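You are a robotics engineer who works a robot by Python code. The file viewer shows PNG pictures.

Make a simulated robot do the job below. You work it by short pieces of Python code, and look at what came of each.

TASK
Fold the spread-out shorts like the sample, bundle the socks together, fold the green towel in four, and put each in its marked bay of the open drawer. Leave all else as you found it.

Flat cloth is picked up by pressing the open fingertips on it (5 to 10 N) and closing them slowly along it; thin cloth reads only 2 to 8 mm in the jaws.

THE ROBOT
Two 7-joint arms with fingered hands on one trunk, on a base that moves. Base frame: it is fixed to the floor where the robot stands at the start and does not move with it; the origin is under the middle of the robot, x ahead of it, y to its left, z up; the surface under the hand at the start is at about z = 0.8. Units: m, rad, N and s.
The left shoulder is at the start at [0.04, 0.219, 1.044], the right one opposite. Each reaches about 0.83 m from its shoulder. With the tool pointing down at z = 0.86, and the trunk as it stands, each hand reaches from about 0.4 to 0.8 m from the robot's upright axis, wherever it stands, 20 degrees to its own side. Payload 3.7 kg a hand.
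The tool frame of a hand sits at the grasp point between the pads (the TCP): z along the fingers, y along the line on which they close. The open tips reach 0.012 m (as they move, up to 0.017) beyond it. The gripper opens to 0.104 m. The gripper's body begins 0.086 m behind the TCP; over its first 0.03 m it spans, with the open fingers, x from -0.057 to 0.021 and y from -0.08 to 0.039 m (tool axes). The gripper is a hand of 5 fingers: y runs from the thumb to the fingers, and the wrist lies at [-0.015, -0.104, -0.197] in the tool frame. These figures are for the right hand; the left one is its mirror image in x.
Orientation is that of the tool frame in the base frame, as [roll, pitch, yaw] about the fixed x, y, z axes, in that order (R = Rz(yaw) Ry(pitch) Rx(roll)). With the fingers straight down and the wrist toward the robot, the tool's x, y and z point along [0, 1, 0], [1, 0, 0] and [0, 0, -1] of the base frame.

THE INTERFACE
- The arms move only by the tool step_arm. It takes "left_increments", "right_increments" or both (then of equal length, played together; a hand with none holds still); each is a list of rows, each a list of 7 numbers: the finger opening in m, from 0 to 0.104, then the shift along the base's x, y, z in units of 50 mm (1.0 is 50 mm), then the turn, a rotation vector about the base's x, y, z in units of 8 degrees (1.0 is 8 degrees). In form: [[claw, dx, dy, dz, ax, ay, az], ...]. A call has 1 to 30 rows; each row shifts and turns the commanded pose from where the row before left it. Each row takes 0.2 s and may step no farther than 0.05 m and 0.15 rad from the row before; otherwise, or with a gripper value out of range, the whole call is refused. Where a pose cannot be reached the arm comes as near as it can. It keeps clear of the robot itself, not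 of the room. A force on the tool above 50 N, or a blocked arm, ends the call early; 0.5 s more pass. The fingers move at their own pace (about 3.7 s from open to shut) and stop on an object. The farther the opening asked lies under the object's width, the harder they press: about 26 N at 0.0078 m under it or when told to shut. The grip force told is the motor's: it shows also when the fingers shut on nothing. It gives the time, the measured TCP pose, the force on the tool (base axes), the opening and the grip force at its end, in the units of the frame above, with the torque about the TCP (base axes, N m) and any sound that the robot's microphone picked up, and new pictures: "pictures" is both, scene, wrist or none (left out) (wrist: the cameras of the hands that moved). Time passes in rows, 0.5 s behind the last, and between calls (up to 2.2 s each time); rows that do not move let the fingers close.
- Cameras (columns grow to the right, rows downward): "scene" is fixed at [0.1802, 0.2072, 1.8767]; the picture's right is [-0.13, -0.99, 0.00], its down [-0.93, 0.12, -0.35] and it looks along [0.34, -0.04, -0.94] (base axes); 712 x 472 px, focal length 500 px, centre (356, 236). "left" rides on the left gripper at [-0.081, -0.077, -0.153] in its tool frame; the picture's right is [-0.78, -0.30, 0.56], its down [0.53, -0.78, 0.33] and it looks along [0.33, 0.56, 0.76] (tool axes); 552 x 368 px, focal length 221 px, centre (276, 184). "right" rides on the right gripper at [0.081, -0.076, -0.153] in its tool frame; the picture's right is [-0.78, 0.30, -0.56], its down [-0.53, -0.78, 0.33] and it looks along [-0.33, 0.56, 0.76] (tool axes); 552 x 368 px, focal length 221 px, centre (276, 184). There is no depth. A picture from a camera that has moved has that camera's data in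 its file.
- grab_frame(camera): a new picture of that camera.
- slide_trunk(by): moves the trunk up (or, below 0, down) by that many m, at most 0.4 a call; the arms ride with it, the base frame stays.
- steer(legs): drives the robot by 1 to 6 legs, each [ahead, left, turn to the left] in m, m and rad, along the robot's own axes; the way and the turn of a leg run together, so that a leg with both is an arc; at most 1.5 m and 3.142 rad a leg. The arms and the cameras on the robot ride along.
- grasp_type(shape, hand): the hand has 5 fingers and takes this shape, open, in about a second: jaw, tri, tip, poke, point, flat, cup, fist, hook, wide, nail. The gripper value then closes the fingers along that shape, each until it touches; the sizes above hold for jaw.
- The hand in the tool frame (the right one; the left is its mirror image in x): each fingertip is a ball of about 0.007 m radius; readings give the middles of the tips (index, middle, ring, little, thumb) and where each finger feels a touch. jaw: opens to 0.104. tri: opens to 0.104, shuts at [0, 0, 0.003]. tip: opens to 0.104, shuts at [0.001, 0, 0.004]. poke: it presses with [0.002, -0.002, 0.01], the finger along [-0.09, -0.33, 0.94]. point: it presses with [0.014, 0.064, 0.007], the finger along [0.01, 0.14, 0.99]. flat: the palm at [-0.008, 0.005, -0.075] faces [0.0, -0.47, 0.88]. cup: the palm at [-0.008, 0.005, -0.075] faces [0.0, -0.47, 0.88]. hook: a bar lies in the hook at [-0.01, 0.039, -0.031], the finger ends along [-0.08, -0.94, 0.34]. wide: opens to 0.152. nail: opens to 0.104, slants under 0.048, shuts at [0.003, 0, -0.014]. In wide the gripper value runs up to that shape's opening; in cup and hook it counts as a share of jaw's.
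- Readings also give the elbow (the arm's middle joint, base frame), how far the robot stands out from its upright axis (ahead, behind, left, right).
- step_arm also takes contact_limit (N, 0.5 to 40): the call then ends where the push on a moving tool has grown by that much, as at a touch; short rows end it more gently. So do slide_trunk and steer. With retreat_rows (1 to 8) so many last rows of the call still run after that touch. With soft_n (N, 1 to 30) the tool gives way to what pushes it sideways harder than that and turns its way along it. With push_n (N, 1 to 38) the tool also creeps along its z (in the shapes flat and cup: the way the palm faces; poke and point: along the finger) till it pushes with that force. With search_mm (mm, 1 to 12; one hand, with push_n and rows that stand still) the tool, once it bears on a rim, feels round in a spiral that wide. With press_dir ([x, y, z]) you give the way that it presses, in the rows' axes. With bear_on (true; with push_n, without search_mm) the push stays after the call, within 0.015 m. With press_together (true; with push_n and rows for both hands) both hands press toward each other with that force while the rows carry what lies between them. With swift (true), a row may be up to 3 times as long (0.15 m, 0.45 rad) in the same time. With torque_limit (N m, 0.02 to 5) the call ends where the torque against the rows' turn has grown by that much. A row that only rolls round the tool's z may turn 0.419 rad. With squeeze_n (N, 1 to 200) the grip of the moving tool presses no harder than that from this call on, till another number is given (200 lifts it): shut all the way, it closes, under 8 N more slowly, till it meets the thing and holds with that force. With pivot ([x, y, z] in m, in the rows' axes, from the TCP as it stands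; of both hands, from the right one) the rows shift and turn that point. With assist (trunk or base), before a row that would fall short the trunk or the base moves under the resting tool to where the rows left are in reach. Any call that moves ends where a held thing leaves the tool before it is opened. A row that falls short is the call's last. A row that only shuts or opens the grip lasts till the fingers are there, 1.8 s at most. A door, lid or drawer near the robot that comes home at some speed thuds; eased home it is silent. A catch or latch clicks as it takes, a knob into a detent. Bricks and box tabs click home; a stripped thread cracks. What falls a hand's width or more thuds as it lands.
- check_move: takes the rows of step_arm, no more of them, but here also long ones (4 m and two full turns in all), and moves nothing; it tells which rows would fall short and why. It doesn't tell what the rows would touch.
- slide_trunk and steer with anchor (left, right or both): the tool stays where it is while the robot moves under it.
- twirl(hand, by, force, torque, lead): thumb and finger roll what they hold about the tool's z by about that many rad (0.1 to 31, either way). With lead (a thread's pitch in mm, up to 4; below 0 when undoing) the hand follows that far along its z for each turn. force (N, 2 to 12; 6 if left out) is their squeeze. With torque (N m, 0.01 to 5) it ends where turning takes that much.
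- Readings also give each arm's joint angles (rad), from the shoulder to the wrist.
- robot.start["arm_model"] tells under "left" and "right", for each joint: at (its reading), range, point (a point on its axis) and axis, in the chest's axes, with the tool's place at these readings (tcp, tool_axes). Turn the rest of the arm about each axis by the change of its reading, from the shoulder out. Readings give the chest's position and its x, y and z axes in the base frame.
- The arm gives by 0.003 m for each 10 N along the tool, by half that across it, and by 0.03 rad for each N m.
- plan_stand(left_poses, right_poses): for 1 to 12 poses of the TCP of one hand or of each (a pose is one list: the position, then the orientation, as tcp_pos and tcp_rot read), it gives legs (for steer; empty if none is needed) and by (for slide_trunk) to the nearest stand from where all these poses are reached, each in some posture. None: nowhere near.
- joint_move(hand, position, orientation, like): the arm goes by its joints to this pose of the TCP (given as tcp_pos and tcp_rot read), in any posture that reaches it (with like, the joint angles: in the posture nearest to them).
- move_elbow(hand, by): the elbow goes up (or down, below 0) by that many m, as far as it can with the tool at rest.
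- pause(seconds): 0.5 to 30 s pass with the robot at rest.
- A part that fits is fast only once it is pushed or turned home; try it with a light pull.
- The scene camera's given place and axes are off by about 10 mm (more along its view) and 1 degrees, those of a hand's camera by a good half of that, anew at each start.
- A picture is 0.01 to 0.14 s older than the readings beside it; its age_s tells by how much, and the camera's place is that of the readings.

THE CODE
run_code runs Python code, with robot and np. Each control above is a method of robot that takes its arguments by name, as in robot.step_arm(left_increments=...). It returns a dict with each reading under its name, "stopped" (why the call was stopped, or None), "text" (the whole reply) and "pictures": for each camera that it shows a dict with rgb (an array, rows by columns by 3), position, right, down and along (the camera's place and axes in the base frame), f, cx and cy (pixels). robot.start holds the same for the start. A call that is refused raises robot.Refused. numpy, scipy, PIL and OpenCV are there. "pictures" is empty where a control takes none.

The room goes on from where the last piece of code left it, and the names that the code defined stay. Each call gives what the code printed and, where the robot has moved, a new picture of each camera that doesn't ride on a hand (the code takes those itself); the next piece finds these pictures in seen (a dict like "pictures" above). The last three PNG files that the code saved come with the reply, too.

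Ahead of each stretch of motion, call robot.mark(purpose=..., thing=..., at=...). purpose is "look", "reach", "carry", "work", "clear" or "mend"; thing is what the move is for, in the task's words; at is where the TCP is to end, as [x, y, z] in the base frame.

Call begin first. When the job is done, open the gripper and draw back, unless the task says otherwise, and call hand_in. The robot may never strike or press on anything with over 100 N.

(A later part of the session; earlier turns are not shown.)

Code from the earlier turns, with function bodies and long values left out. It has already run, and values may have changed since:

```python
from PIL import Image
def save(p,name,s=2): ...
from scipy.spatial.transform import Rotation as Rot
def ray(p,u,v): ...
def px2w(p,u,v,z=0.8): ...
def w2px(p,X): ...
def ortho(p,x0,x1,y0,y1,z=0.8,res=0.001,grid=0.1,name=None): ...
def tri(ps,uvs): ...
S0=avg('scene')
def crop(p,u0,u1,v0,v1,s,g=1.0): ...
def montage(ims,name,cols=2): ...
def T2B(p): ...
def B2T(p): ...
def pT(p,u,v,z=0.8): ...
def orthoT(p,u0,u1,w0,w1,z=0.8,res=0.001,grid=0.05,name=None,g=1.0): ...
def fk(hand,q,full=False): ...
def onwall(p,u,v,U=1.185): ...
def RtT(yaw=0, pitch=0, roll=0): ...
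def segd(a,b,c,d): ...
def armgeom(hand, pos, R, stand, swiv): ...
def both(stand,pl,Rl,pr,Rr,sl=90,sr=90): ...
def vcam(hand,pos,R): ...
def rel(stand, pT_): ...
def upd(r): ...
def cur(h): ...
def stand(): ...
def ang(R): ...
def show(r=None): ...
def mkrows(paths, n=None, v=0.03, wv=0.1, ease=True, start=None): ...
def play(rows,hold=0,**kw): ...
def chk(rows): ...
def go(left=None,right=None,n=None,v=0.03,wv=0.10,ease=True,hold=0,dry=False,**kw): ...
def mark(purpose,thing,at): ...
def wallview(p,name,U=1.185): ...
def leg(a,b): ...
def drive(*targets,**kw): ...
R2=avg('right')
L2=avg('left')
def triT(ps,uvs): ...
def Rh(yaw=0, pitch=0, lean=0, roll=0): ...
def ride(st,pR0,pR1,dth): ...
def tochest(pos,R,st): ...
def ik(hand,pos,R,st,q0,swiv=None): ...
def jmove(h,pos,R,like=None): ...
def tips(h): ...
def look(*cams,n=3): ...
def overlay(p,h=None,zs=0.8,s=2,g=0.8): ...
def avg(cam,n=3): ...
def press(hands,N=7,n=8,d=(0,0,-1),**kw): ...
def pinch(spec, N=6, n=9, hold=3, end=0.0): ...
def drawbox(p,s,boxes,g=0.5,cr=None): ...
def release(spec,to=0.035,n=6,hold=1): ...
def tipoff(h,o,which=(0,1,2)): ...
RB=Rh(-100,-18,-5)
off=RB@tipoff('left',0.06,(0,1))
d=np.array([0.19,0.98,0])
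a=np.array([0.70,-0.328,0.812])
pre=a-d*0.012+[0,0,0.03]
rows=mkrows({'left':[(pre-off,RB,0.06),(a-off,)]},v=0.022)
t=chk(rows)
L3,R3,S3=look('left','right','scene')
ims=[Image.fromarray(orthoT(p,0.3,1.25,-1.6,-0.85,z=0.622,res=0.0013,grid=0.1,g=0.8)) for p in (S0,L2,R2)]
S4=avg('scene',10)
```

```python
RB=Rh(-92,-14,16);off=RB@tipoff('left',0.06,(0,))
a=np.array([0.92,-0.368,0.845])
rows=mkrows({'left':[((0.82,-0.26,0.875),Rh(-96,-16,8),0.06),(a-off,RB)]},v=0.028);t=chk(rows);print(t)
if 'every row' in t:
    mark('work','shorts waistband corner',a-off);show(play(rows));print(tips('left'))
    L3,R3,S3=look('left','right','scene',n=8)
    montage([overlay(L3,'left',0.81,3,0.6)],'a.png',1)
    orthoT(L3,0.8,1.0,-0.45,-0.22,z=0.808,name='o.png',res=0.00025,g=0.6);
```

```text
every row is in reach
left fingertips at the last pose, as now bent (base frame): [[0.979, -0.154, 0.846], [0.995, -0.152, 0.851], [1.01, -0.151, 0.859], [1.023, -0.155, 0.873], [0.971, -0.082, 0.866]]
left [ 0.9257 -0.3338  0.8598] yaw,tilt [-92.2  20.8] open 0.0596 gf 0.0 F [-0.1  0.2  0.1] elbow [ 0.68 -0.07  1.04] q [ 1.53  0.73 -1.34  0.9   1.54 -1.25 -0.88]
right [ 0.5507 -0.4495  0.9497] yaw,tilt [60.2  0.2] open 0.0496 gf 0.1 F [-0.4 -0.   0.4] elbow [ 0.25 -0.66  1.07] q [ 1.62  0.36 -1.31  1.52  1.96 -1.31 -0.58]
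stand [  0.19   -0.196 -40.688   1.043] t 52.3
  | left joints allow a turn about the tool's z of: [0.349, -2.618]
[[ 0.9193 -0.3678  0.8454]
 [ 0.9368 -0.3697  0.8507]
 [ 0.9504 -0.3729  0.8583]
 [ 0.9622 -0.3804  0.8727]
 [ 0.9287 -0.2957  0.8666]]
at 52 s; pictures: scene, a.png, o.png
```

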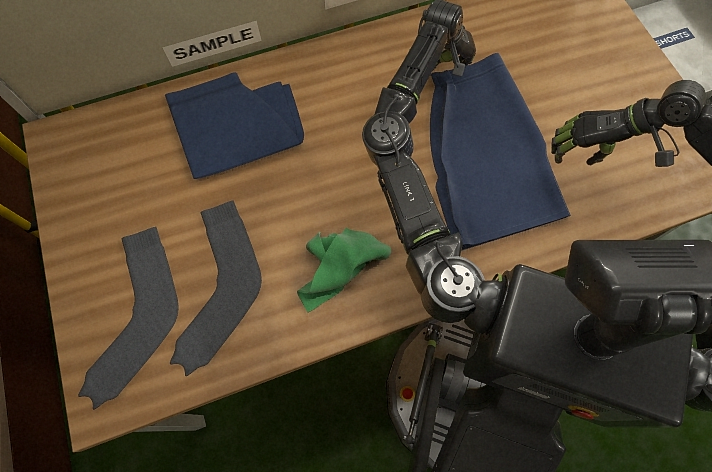

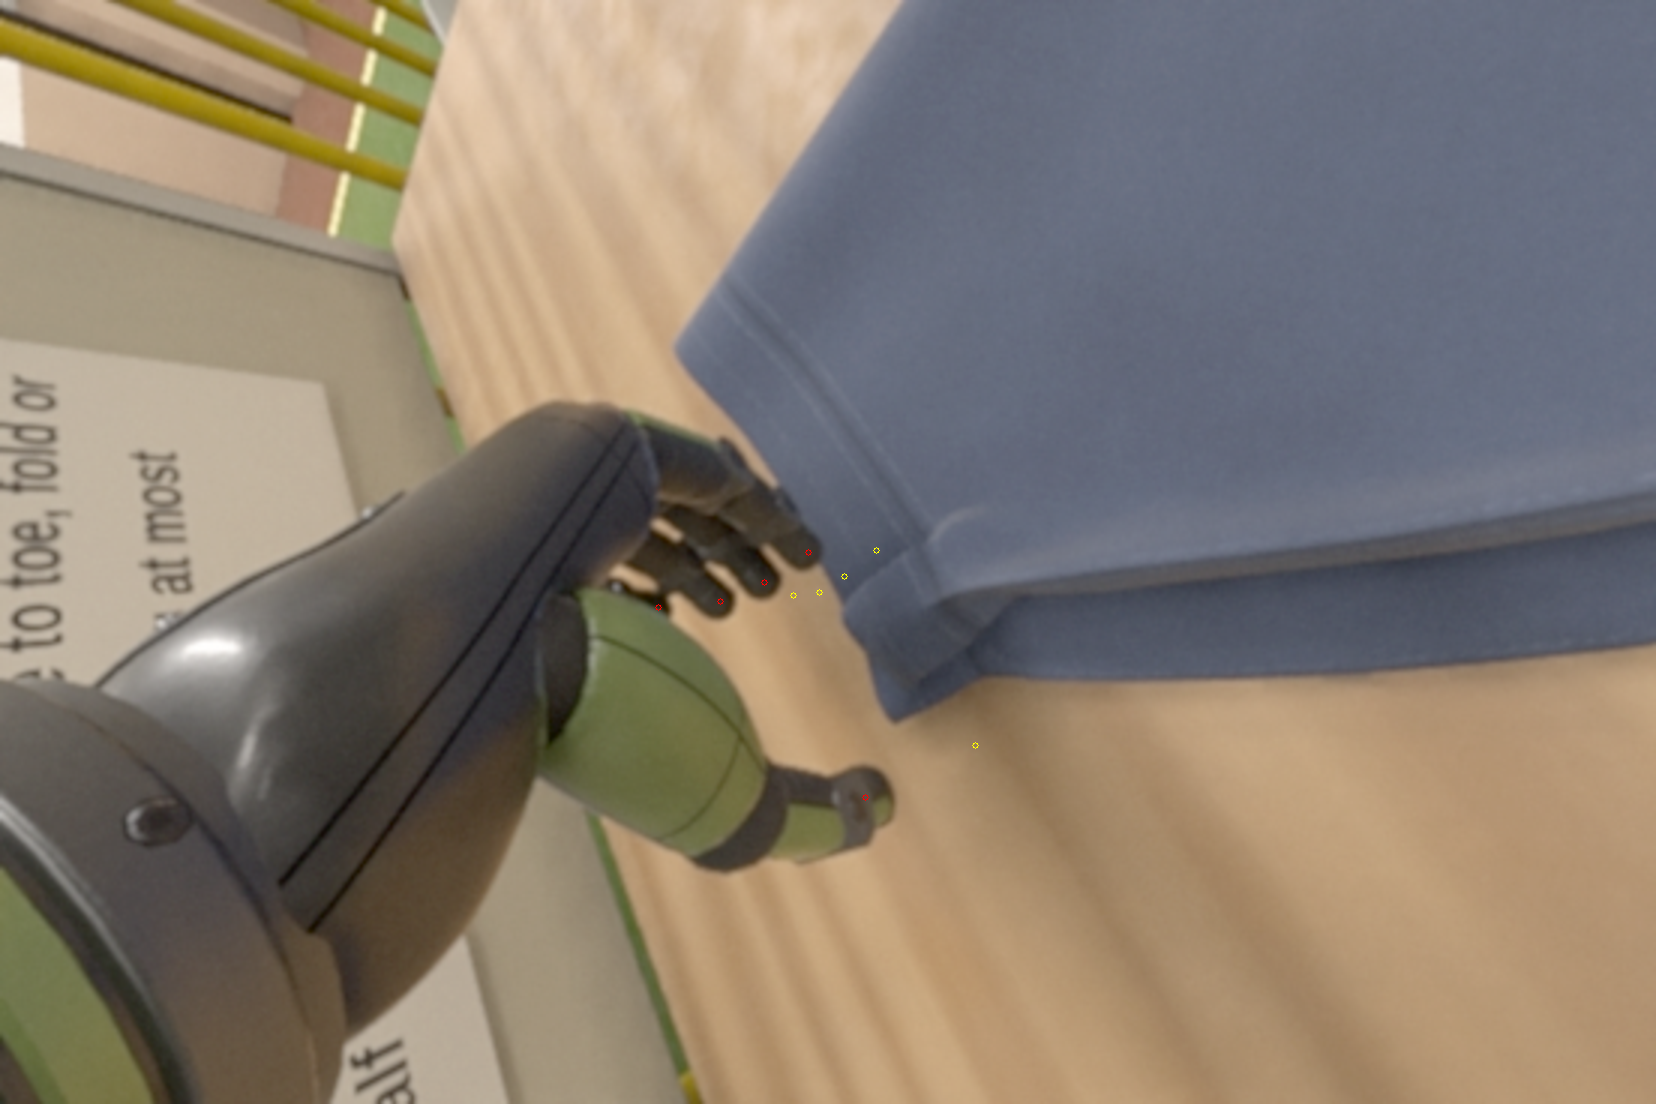

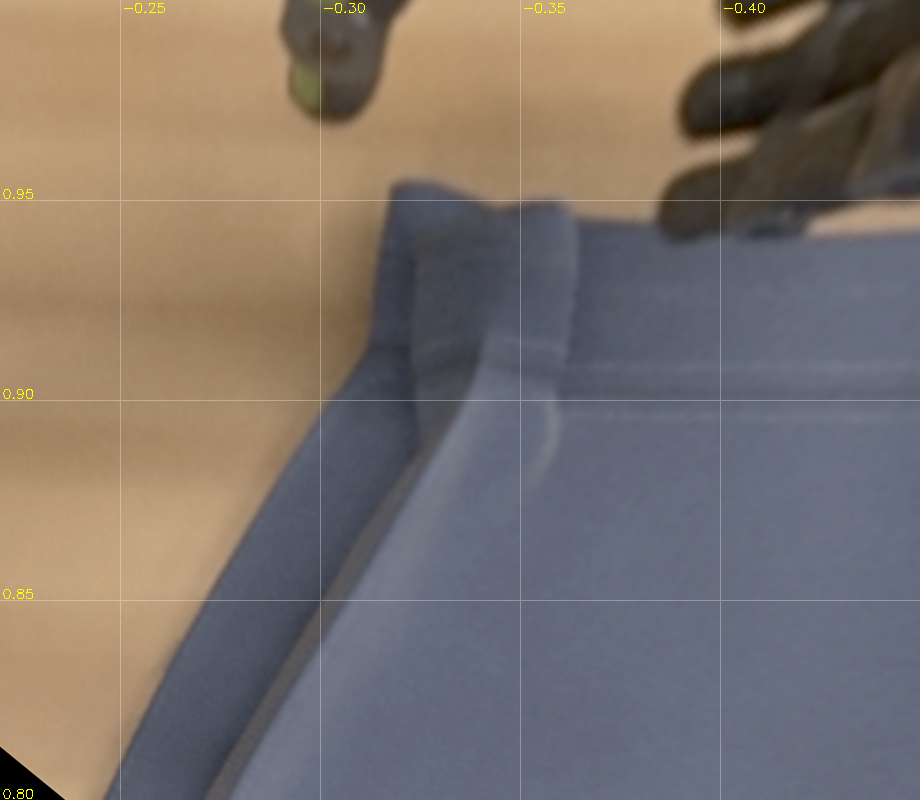

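```python
mark('work','shorts waistband corner',np.array([0.922,-0.335,0.81])-off)
r=go(left=[(np.array([0.921,-0.355,0.828])-off,),(np.array([0.921,-0.347,0.8105])-off,),(np.array([0.921,-0.328,0.8105])-off,),(np.array([0.915,-0.32,0.85])-off,)],v=0.008)
L3,R3,S3=look('left','right','scene',n=4)
montage([overlay(L3,None,0.81,2,0.6)],'a.png',1)
orthoT(L3,0.8,1.0,-0.45,-0.22,z=0.808,name='o.png',res=0.0004,g=0.6);
```

```text
left [ 0.9212 -0.2852  0.865 ] yaw,tilt [-92.2  20.8] open 0.0596 gf 0.0 F [-0.   0.3 -0.2] elbow [ 0.68 -0.02  1.04] q [ 1.53  0.89 -1.35  1.06  1.57 -1.25 -0.87]
right [ 0.5507 -0.4496  0.9497] yaw,tilt [60.2  0.2] open 0.0496 gf 0.1 F [-0.4 -0.3  0.6] elbow [ 0.25 -0.66  1.07] q [ 1.62  0.36 -1.31  1.52  1.96 -1.31 -0.58]
stand [  0.19   -0.196 -40.688   1.042] t 55.6
  | left joints allow a turn about the tool's z of: [0.524, -3.142]
at 56 s; pictures: scene, a.png, o.png
```

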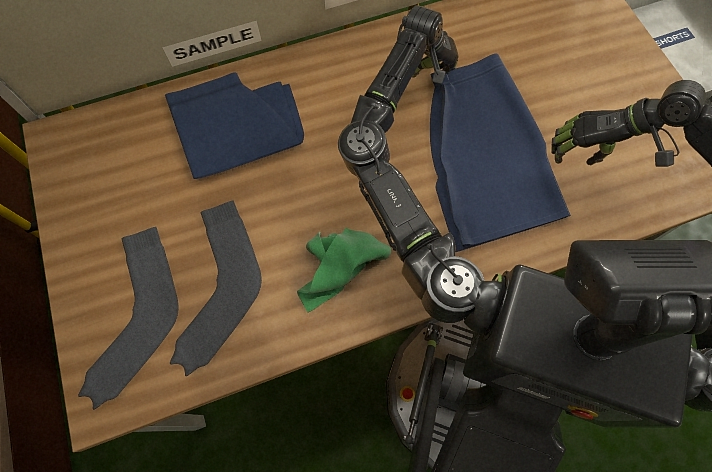

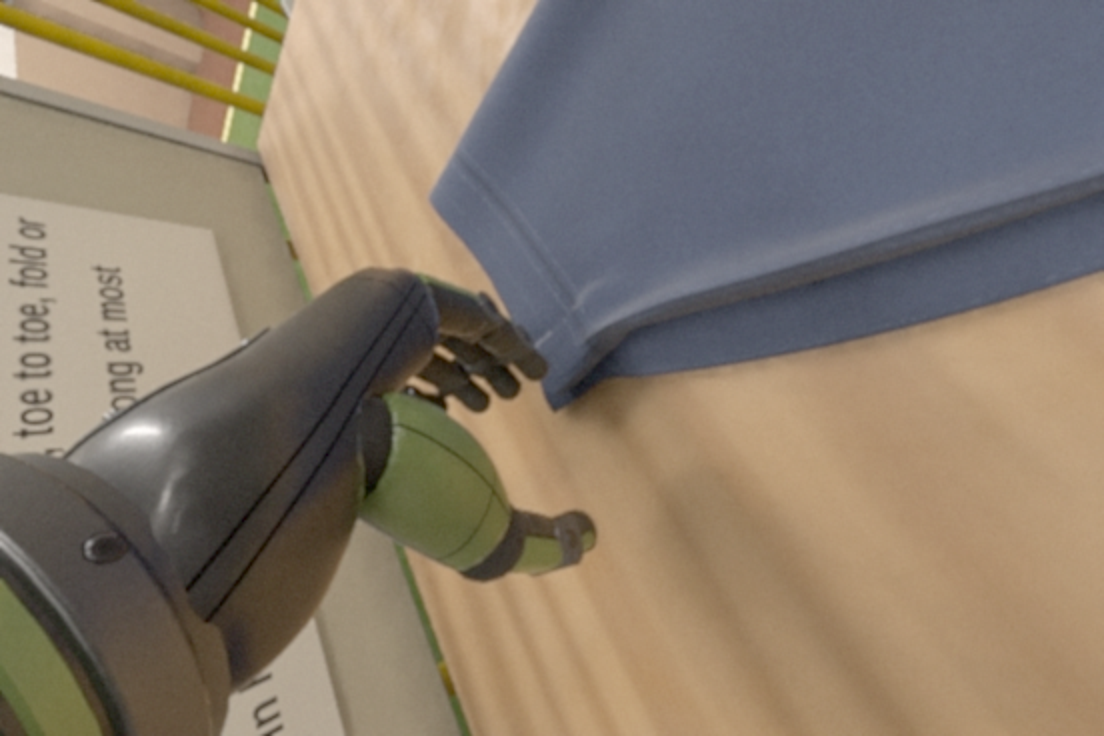

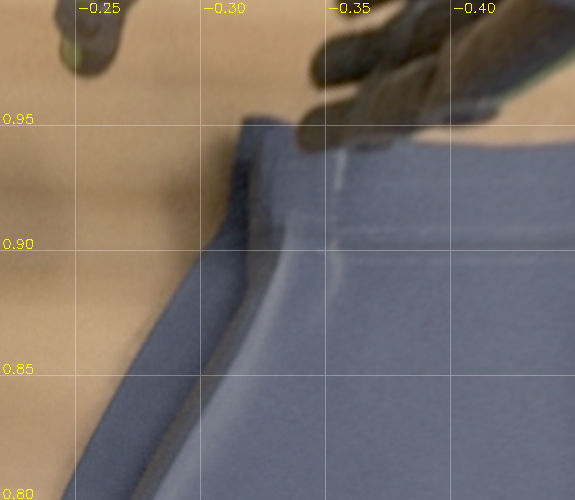

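```python
def unrel(st,p): return Rot.from_euler('z',st[2],degrees=True).as_matrix()@np.array(p)+[st[0],st[1],0]
st=stand();ST3=(0.14,-0.34,-2.2)
pL=np.array([0.685,-0.252,0.85]);pR=np.array([0.677,-0.468,0.85])
RL=Rh(-2.2,1,-6);RR=Rh(-2.2,1,6)
dR=Rot.from_euler('z',st[2]-ST3[2],degrees=True).as_matrix()
qL=unrel(st,rel(ST3,pL+[0,0.01,0.06]));qR=unrel(st,rel(ST3,pR+[0,-0.01,0.06]))
rows=mkrows({'left':[(qL,dR@RL,0.07)],'right':[(qR,dR@RR,0.07)]},v=0.035,wv=0.12);t=chk(rows);print(t)
if 'every row' in t:
    mark('reach','shorts',pR);show(play(rows));drive(ST3)
    r=go(left=[(pL,RL)],right=[(pR,RR)])
    print(tips('left'));print(tips('right'))
    L3,R3,S3=look('left','right','scene')
    montage([overlay(L3,'left',0.805),overlay(R3,'right',0.805)],'a.png',1)
    orthoT(S3,0.35,1.05,-0.75,0.05,name='o.png',res=0.0008,g=0.7);
```

```text
every row is in reach
left fingertips at the last pose, as now bent (base frame): [[0.792, -0.319, 0.907], [0.8, -0.304, 0.906], [0.808, -0.289, 0.908], [0.818, -0.275, 0.918], [0.729, -0.278, 0.907]]
right fingertips at the last pose, as now bent (base frame): [[0.685, -0.515, 0.908], [0.677, -0.53, 0.906], [0.669, -0.546, 0.908], [0.663, -0.561, 0.919], [0.624, -0.49, 0.907]]
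left [ 0.6775 -0.459   0.9104] yaw,tilt [-40.7   6. ] open 0.069 gf 0.0 F [0.2 0.3 0. ] elbow [ 0.68 -0.08  1.05] q [ 1.58  0.69 -1.38  1.83  1.07 -1.4   1.18]
right [ 0.5237 -0.6388  0.9107] yaw,tilt [-40.8   6. ] open 0.0676 gf 0.1 F [0.  0.1 0.5] elbow [ 0.14 -0.7   1.08] q [ 1.73  0.71 -1.58  1.84  1.13 -1.28  1.24]
stand [  0.19   -0.196 -40.688   1.044] t 60.1
  | left joints allow a turn about the tool's z of: [2.618, -2.443]
  | right joints allow a turn about the tool's z of: [2.443, -2.618]
legs [[ 0.006 -0.155  0.672]]
left [ 0.6858 -0.2438  0.9103] yaw,tilt [-2.4  6. ] open 0.069 gf 0.0 F [-0.2  0.   0. ] elbow [0.45 0.06 1.05] q [ 1.58  0.69 -1.38  1.84  1.07 -1.4   1.18]
right [ 0.6767 -0.4799  0.9106] yaw,tilt [-2.4  5.9] open 0.0676 gf 0.0 F [-0.1 -0.2  0.1] elbow [ 0.41 -0.76  1.08] q [ 1.73  0.71 -1.58  1.84  1.13 -1.28  1.24]
stand [ 0.14  -0.338 -2.128  1.044] t 62.5
left [ 0.6853 -0.2527  0.8501] yaw,tilt [-2.4  6.2] open 0.069 gf 0.1 F [0.  0.1 0. ] elbow [0.45 0.05 1.02] q [ 1.46  0.68 -1.43  1.86  0.93 -1.32  1.24]
right [ 0.6772 -0.4684  0.8503] yaw,tilt [-2.5  5.9] open 0.0676 gf 0.1 F [-0.1  0.   0.2] elbow [ 0.42 -0.75  1.05] q [ 1.61  0.68 -1.62  1.85  0.98 -1.22  1.33]
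stand [ 0.14  -0.338 -2.243  1.044] t 64.0
  | left joints allow a turn about the tool's z of: [2.793, -2.443]
  | right joints allow a turn about the tool's z of: [2.443, -2.793]
[[ 0.7269 -0.2619  0.8475]
 [ 0.7279 -0.2442  0.8463]
 [ 0.7288 -0.2274  0.8474]
 [ 0.7302 -0.2103  0.8586]
 [ 0.6424 -0.25    0.8456]]
[[ 0.7199 -0.4636  0.848 ]
 [ 0.7189 -0.4809  0.8467]
 [ 0.7192 -0.4978  0.8481]
 [ 0.7172 -0.513   0.8593]
 [ 0.6341 -0.4662  0.8461]]
at 64 s; pictures: scene, a.png, o.png
```

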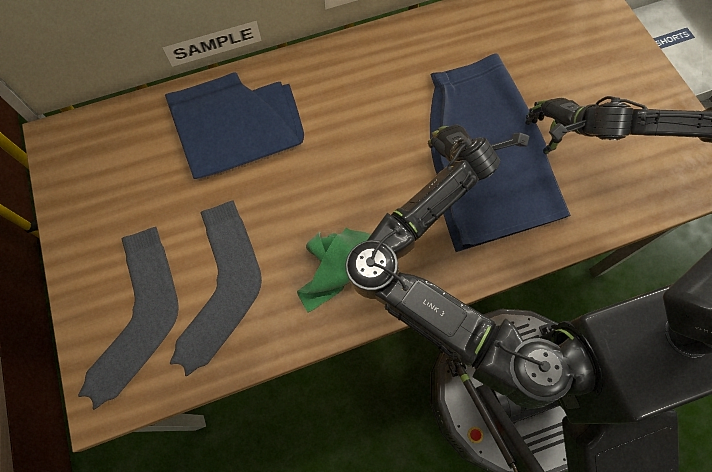

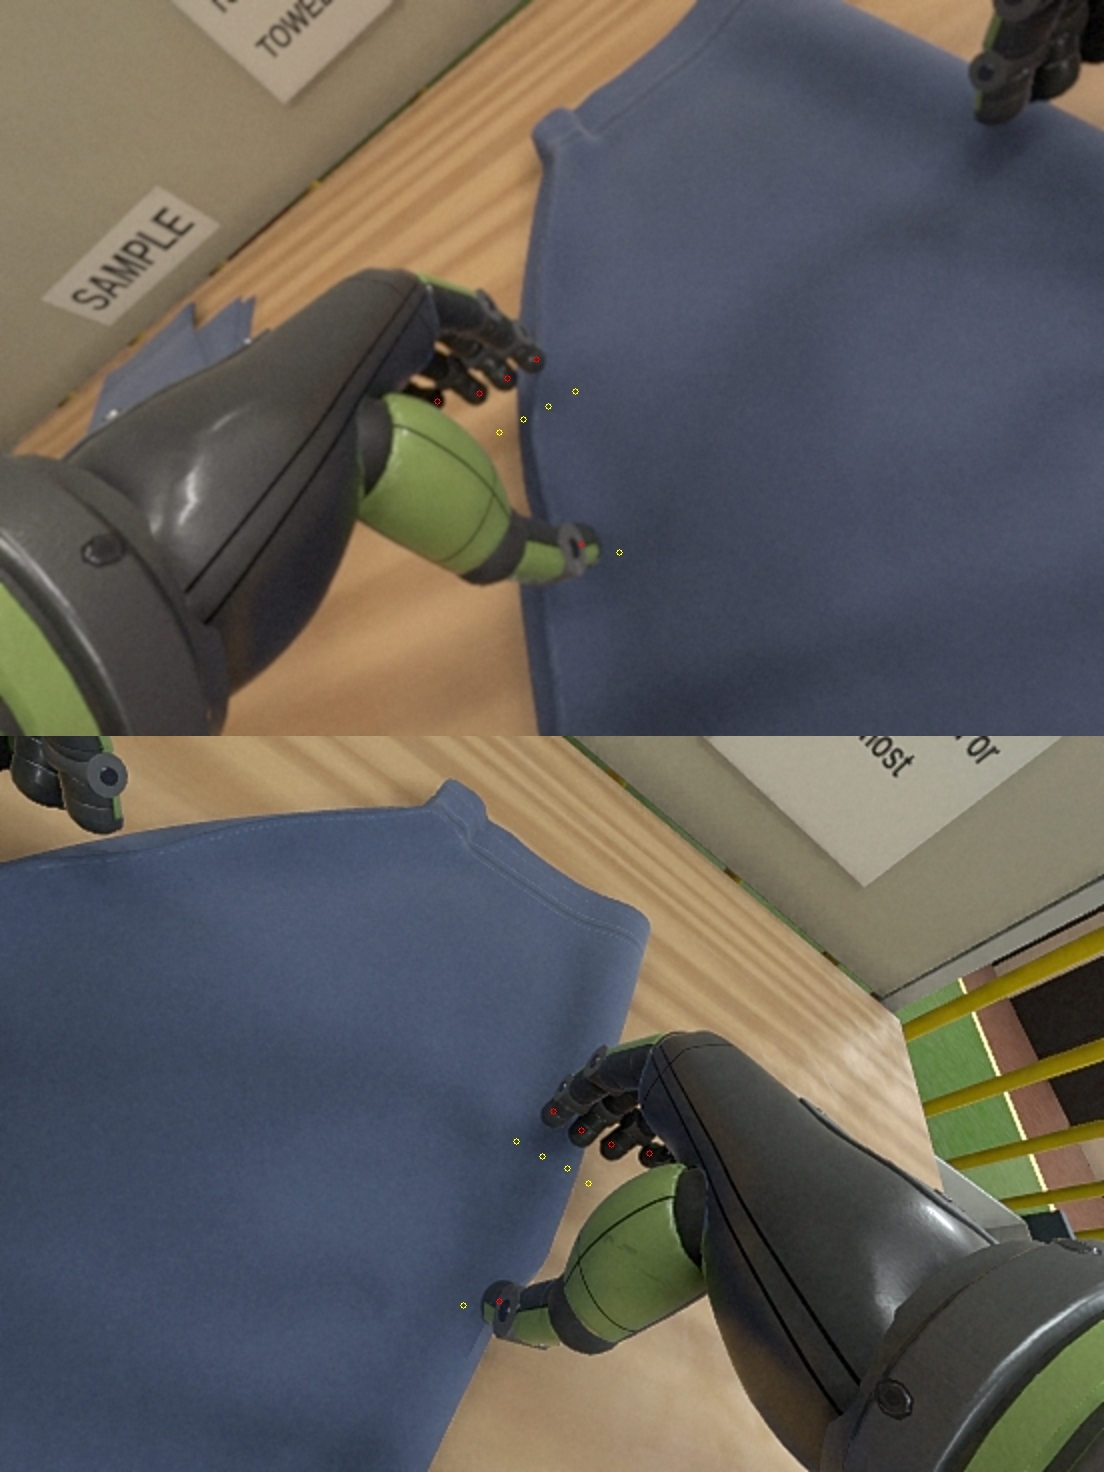

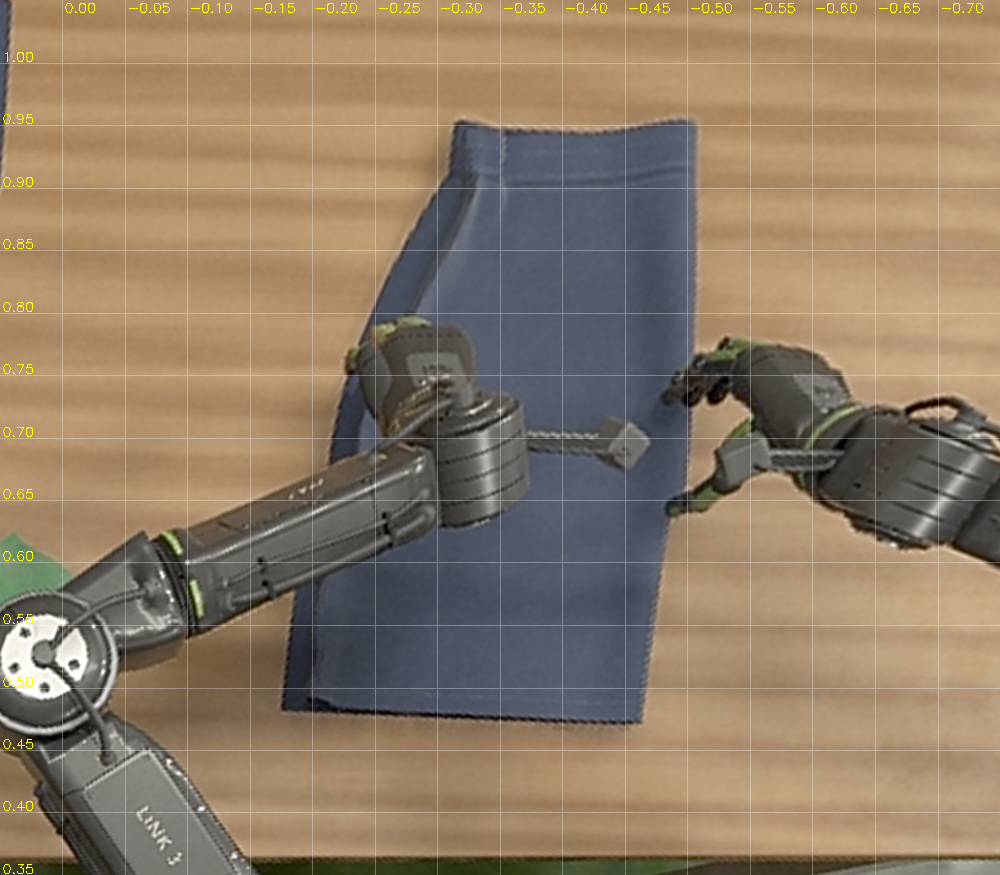

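```python
mark('reach','shorts',(0.677,-0.461,0.815))
RL=Rh(-2.2,0,-6);RR=Rh(-2.2,0,6)
r=go(left=[((0.685,-0.261,0.824),RL)],right=[((0.677,-0.461,0.826),RR)],n=3)
r=press(['left','right'],8,8)
print(tips('left'));print(tips('right'))
mark('work','shorts',(0.677,-0.461,0.815))
r=pinch({'left':(0,0,0),'right':(0,0,0)},N=8,n=12,hold=2)
print(tips('left'));print(tips('right'))
L3,R3,S3=look('left','right','scene')
montage([overlay(L3),overlay(R3)],'a.png',1)
orthoT(S3,0.35,1.05,-0.75,0.05,name='o.png',res=0.0008,g=0.7);
```

```text
left [ 0.6849 -0.2613  0.8236] yaw,tilt [-1.8  6. ] open 0.069 gf 0.2 F [0. 0. 0.] elbow [0.46 0.05 1.01] q [ 1.44  0.66 -1.48  1.84  0.88 -1.29  1.3 ]
right [ 0.6766 -0.4614  0.8263] yaw,tilt [-2.2  6.1] open 0.0678 gf 0.0 F [ 0.3 -0.4  1. ] elbow [ 0.43 -0.75  1.04] q [ 1.58  0.66 -1.66  1.83  0.96 -1.19  1.35]
stand [ 0.14  -0.338 -2.243  1.043] t 65.1
  | left joints allow a turn about the tool's z of: [2.793, -2.443]
  | right joints allow a turn about the tool's z of: [2.618, -2.793]
left [ 0.6845 -0.2607  0.813 ] yaw,tilt [-1.9  6. ] open 0.07 gf 0.2 F [-0.8  0.8  8.7] elbow [0.46 0.05 1.  ] q [ 1.42  0.66 -1.49  1.83  0.86 -1.27  1.3 ]
right [ 0.677  -0.4615  0.8211] yaw,tilt [-2.2  6. ] open 0.072 gf 0.0 F [-1.5 -1.   8.7] elbow [ 0.43 -0.75  1.04] q [ 1.57  0.66 -1.66  1.83  0.94 -1.18  1.36]
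stand [ 0.14  -0.338 -2.243  1.043] t 67.3
  | left_mean force: [-0.43, 0.31, 4.55]
  | right_mean force: [-0.56, -1.18, 5.68]
  | left joints allow a turn about the tool's z of: [2.793, -2.443]
  | right joints allow a turn about the tool's z of: [2.618, -2.793]
[[ 0.7261 -0.2696  0.8104]
 [ 0.7271 -0.2519  0.8093]
 [ 0.7278 -0.2351  0.8105]
 [ 0.729  -0.218   0.8217]
 [ 0.6413 -0.2606  0.8104]]
[[ 0.7196 -0.4564  0.8184]
 [ 0.7187 -0.4738  0.817 ]
 [ 0.7182 -0.4899  0.8192]
 [ 0.7192 -0.5061  0.8288]
 [ 0.634  -0.4592  0.8164]]
left [ 0.6859 -0.2613  0.8125] yaw,tilt [-2.1  6.1] open 0.0152 gf 26.0 F [1.  0.3 7.9] elbow [0.46 0.04 1.  ] q [ 1.41  0.65 -1.49  1.83  0.86 -1.26  1.3 ]
right [ 0.6774 -0.4609  0.8205] yaw,tilt [-2.1  6.2] open 0.014 gf 26.2 F [ 0.5 -0.4  9.5] elbow [ 0.43 -0.75  1.04] q [ 1.57  0.66 -1.66  1.83  0.94 -1.18  1.35]
stand [ 0.14  -0.338 -2.243  1.043] t 71.8
  | left_mean force: [0.93, 0.0, 7.45]
  | right_mean force: [1.0, 0.2, 7.83]
  | left joints allow a turn about the tool's z of: [2.793, -2.443]
  | right joints allow a turn about the tool's z of: [2.618, -2.793]
[[ 0.7009 -0.2691  0.8092]
 [ 0.7006 -0.2513  0.8083]
 [ 0.6993 -0.2343  0.8084]
 [ 0.6997 -0.2172  0.8201]
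 [ 0.6795 -0.2634  0.8126]]
[[ 0.6924 -0.4539  0.8183]
 [ 0.6923 -0.4709  0.8166]
 [ 0.6886 -0.4879  0.8174]
 [ 0.6887 -0.5043  0.8285]
 [ 0.6751 -0.4586  0.8214]]
at 72 s; pictures: scene, a.png, o.png
```

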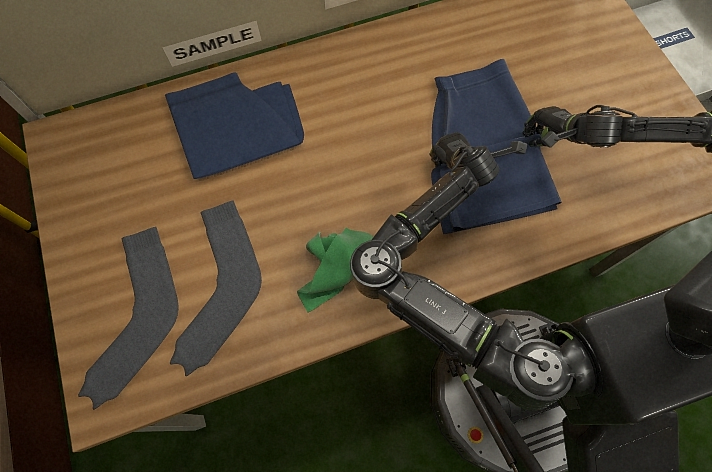

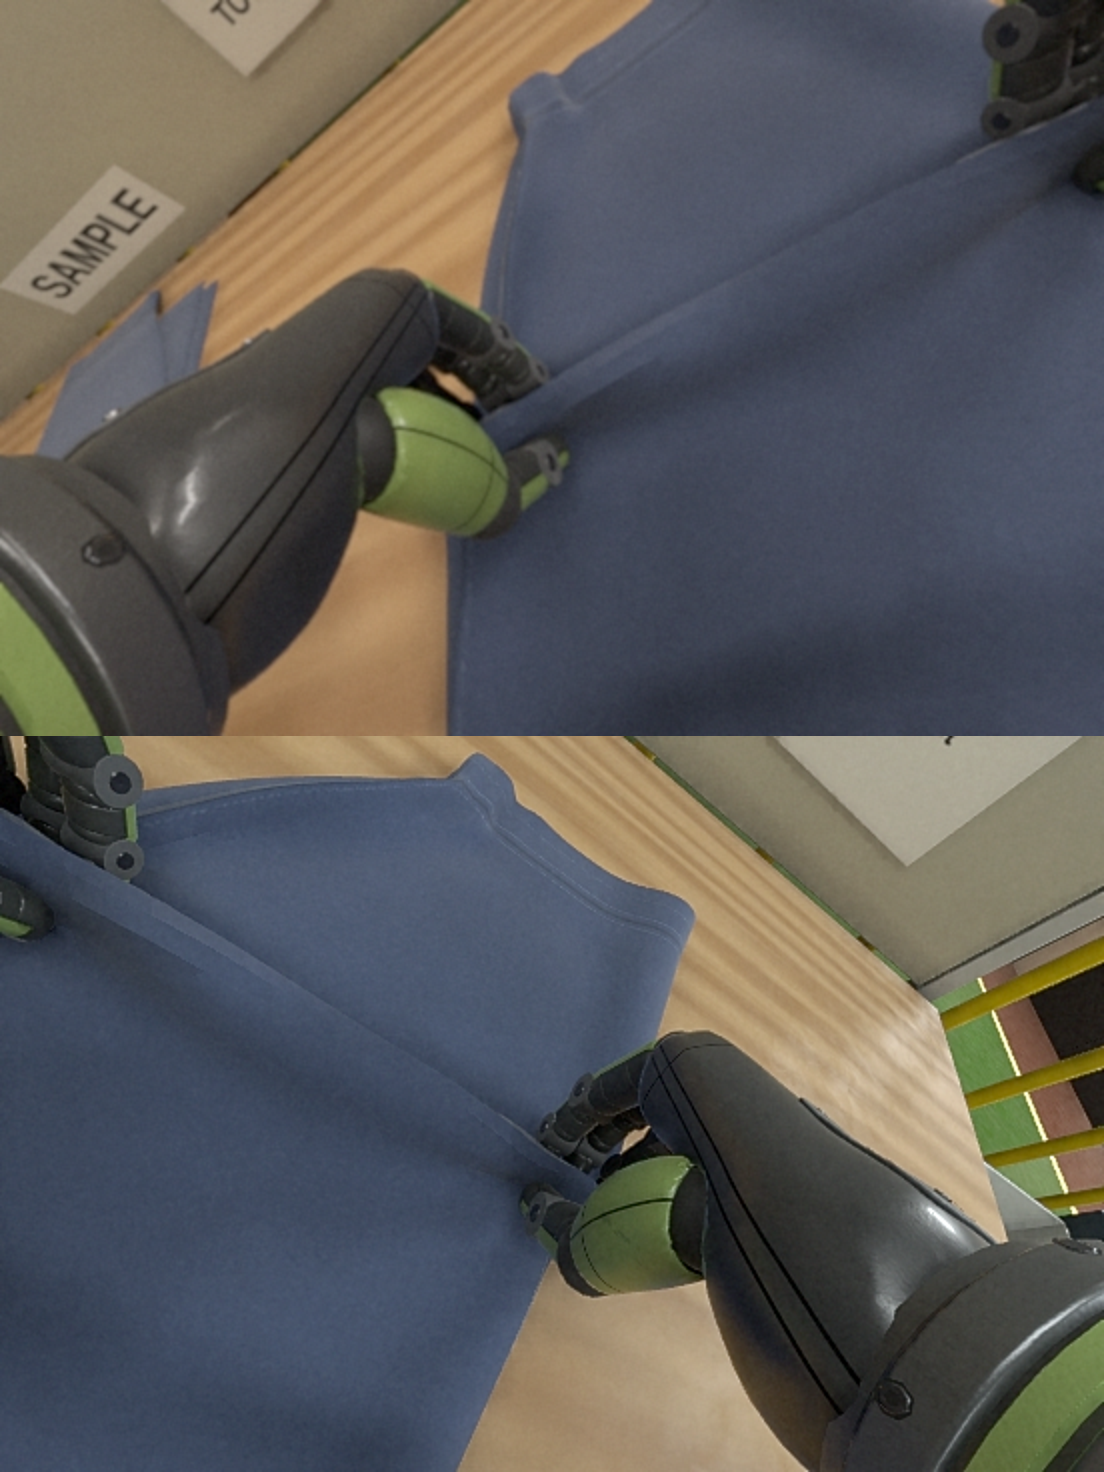

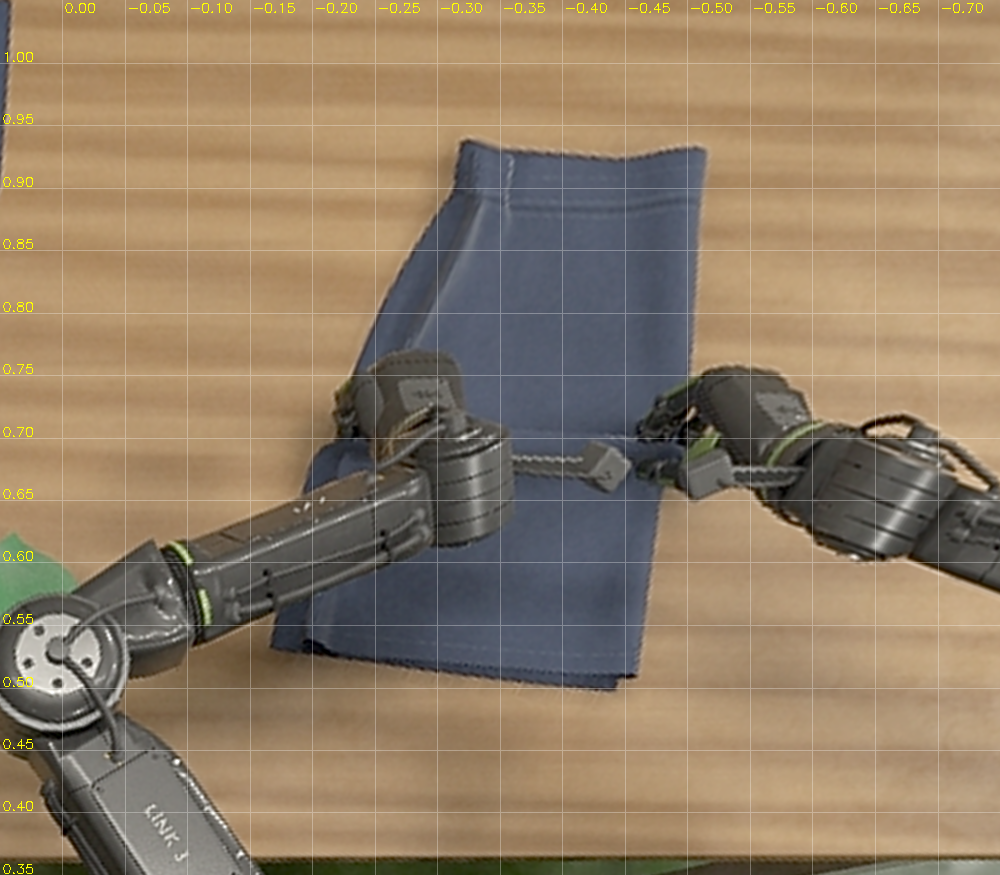

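```python
pL0=cur('left')[0];pR0=cur('right')[0]
ax=Rot.from_euler('z',-2.2,degrees=True).apply([1,0,0])
def two(ds,pitch=None):
    L_=[];R_=[]
    for i,(du,dz) in enumerate(ds):
        pt=0 if pitch is None else pitch[i]
        L_.append((pL0+ax*du+[0,0,dz],Rh(-2.2,pt,-6)));R_.append((pR0+ax*du+[0,0,dz],Rh(-2.2,pt,6)))
    return dict(left=L_,right=R_)
P=two([(0.005,0.04),(0.04,0.13),(0.075,0.215)])
rows=mkrows(P,v=0.02);t=chk(rows);print(t)
if 'every row' in t:
    mark('work','shorts',P['right'][-1][0]);show(play(rows))
    L3,R3,S3=look('left','right','scene')
    montage([overlay(L3),overlay(R3)],'a.png',1)
    crop(S3,380,640,20,280,4,0.7).save('o.png')
```

```text
every row is in reach
left fingertips at the last pose, as now bent (base frame): [[0.815, -0.091, 1.019], [0.812, -0.074, 1.018], [0.806, -0.058, 1.018], [0.803, -0.042, 1.03], [0.794, -0.091, 1.022]]
right fingertips at the last pose, as now bent (base frame): [[0.85, -0.275, 1.028], [0.853, -0.291, 1.026], [0.853, -0.309, 1.027], [0.857, -0.324, 1.038], [0.834, -0.283, 1.032]]
left [ 0.7596 -0.2638  1.0219] yaw,tilt [-2.2  5.8] open 0.0084 gf 25.5 F [-0.3 -1.3 -1. ] elbow [ 0.48 -0.02  1.11] q [ 1.77  0.44 -1.3   1.31  1.22 -1.48  0.88]
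right [ 0.7521 -0.4639  1.0305] yaw,tilt [-1.8  6.4] open 0.0086 gf 25.5 F [-0.2  1.3 -0.9] elbow [ 0.44 -0.69  1.14] q [ 1.88  0.45 -1.47  1.29  1.36 -1.38  0.89]
stand [ 0.14  -0.338 -2.243  1.044] t 75.1
  | left joints allow a turn about the tool's z of: [1.396, -1.396]
  | right joints allow a turn about the tool's z of: [1.396, -1.396]
at 76 s; pictures: scene, a.png, o.png
```

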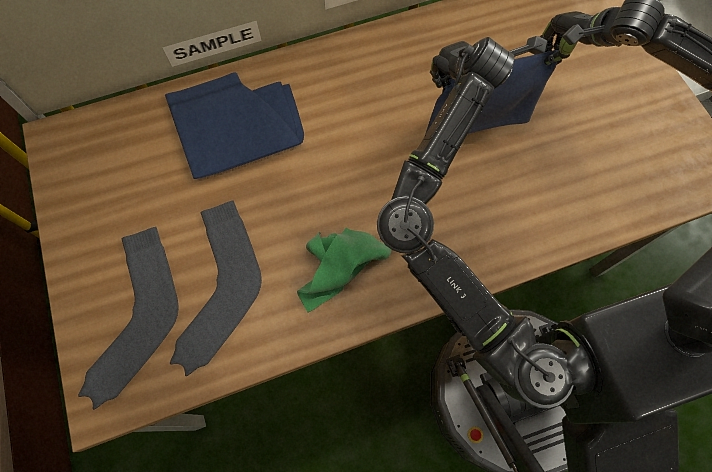

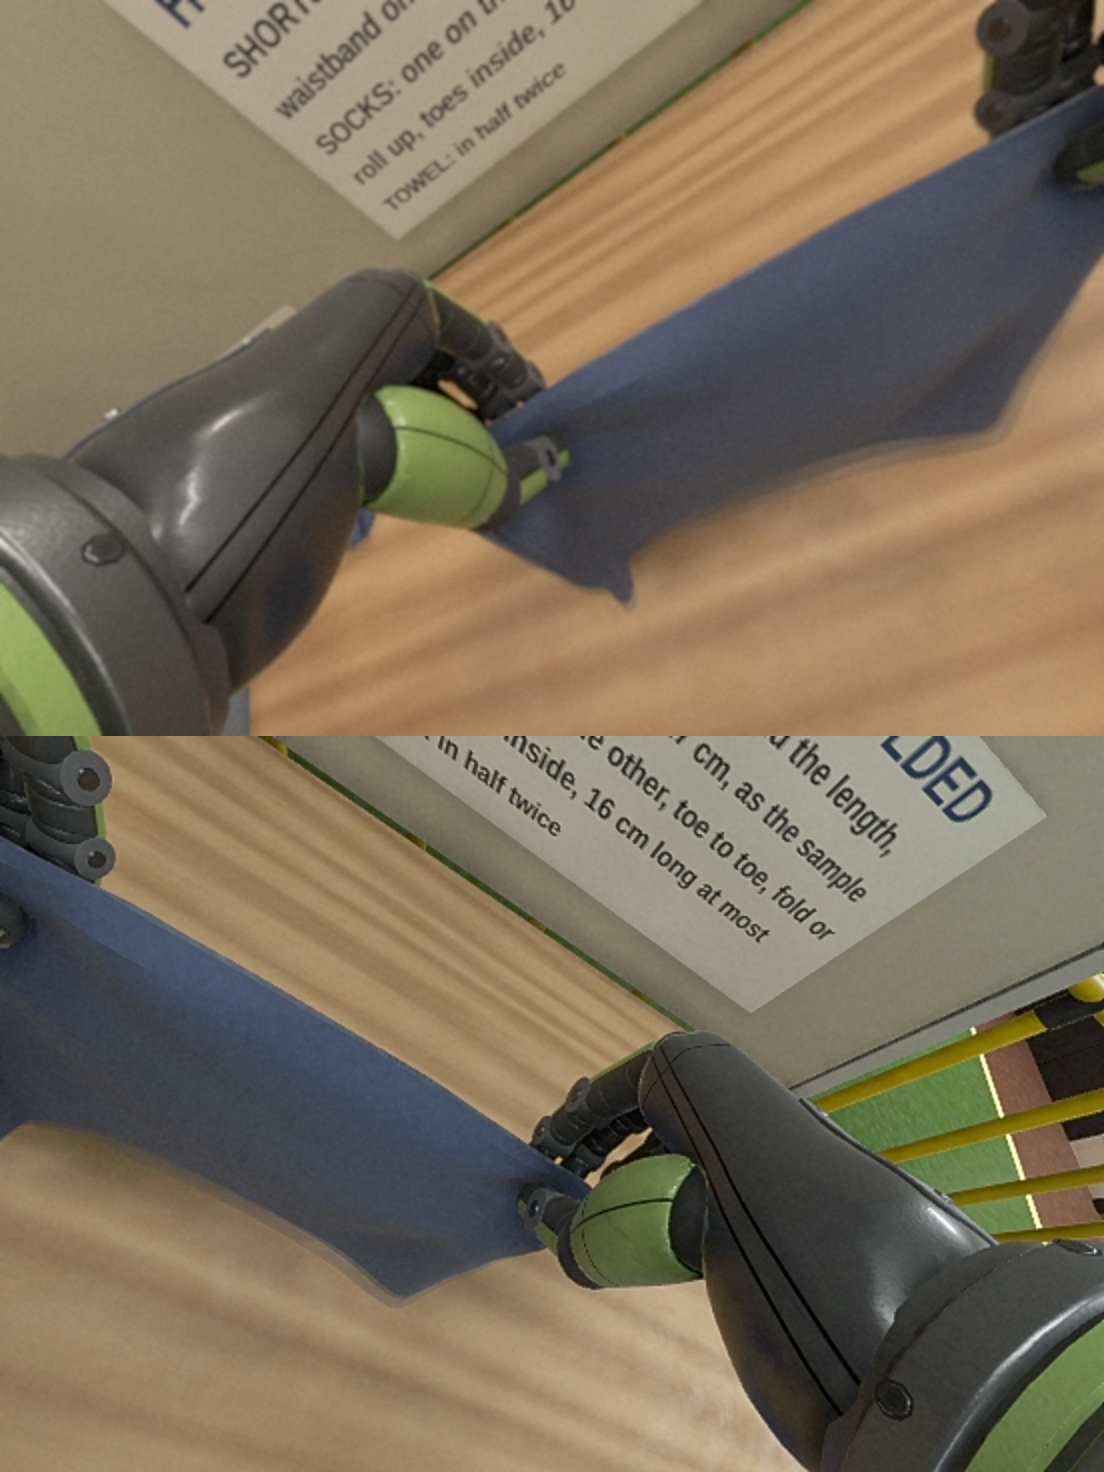

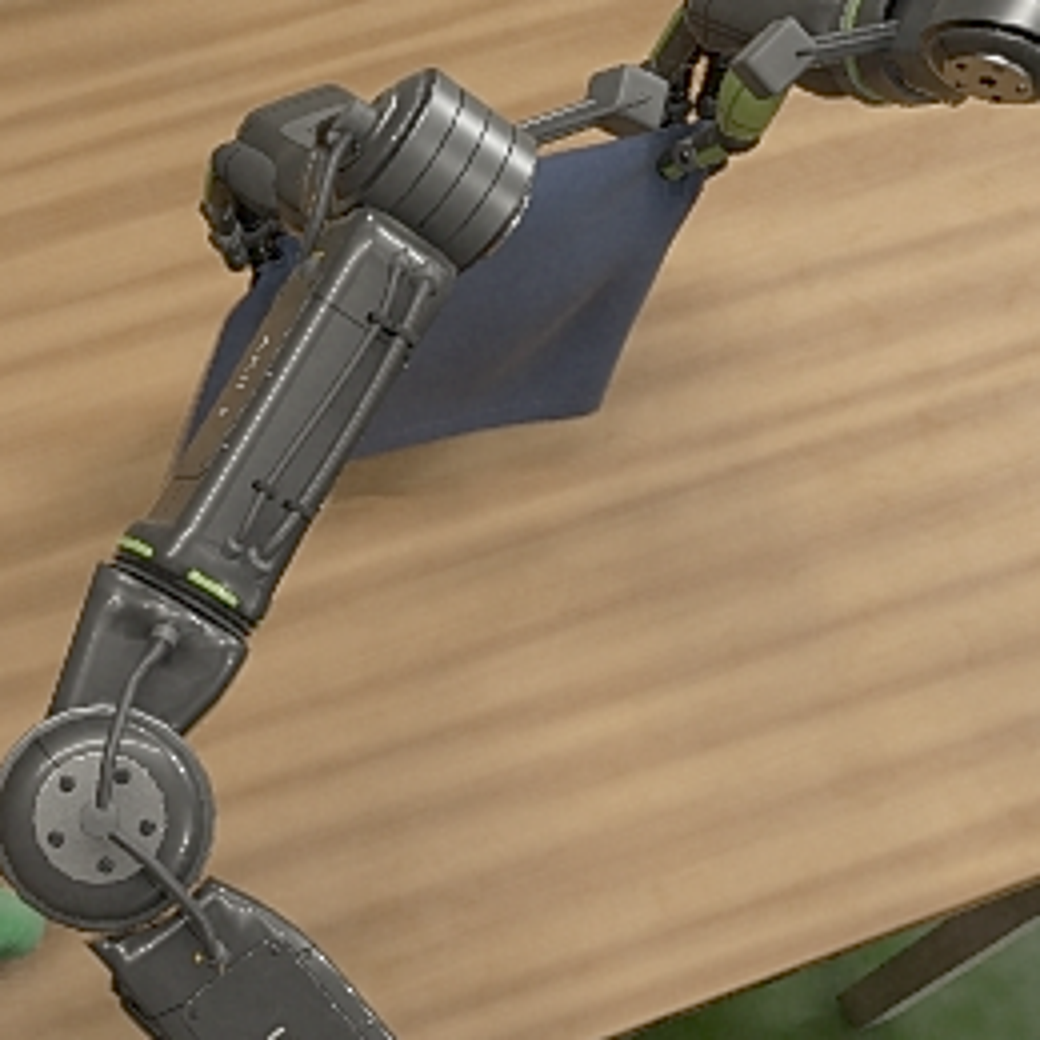

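```python
L3,R3,S3=look('left','right','scene',n=1)
triT([S3,R3,L3],[(380+598/4,20+412/4),(397/2,(1298-736)/2),(1003/2,432/2)])
montage([overlay(L3,g=0.6),overlay(R3,g=0.6)],'a.png',1)
```

```text
[ 0.7082 -0.4565  0.8483] [[-1.5, -0.4], [-0.5, 4.1], [-1.0, -2.2]]
at 77 s; pictures: a.png
```

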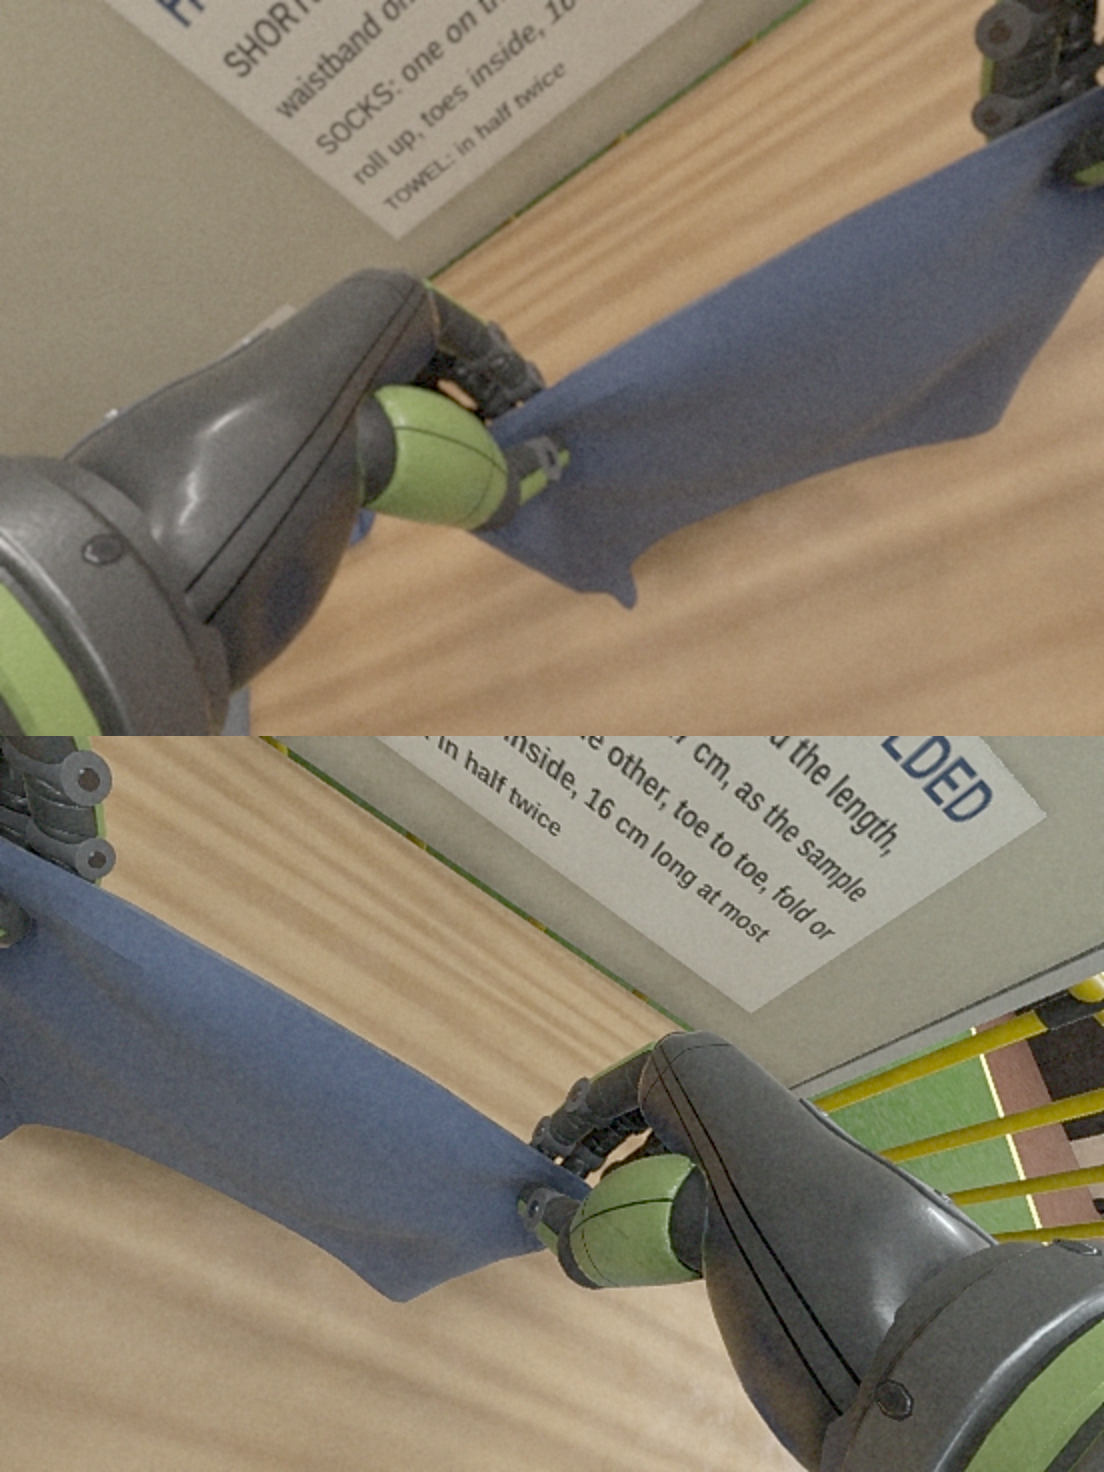

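```python
P=two([(0.045,0.175),(0.0,0.158),(-0.045,0.142)],[5,10,14])
rows=mkrows(P,v=0.025);t=chk(rows);print(t)
if 'every row' in t:
    mark('work','shorts',P['right'][-1][0]);show(play(rows))
    L3,R3,S3=look('left','right','scene',n=2)
    montage([overlay(L3,g=0.6),overlay(R3,g=0.6)],'a.png',1)
    crop(S3,380,640,20,280,4,0.6).save('o.png')
```

```text
every row is in reach
left fingertips at the last pose, as now bent (base frame): [[0.699, -0.111, 0.955], [0.693, -0.096, 0.953], [0.687, -0.081, 0.953], [0.681, -0.065, 0.964], [0.678, -0.113, 0.953]]
right fingertips at the last pose, as now bent (base frame): [[0.731, -0.296, 0.962], [0.735, -0.314, 0.961], [0.733, -0.332, 0.962], [0.733, -0.349, 0.972], [0.716, -0.305, 0.961]]
left [ 0.6414 -0.2596  0.9547] yaw,tilt [-2.  15.2] open 0.0084 gf 26.4 F [-0.3 -1.  -0.9] elbow [0.44 0.07 1.06] q [ 1.64  0.73 -1.37  2.15  0.88 -1.5   1.41]
right [ 0.6313 -0.4591  0.9625] yaw,tilt [-2.7 15.2] open 0.0068 gf 25.4 F [-0.2  0.7 -0.7] elbow [ 0.4  -0.77  1.11] q [ 1.82  0.74 -1.55  2.14  0.96 -1.4   1.49]
stand [ 0.14  -0.338 -2.243  1.044] t 78.9
  | left joints allow a turn about the tool's z of: [4.014, -1.745]
  | right joints allow a turn about the tool's z of: [1.745, -4.014]
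at 79 s; pictures: scene, a.png, o.png
```

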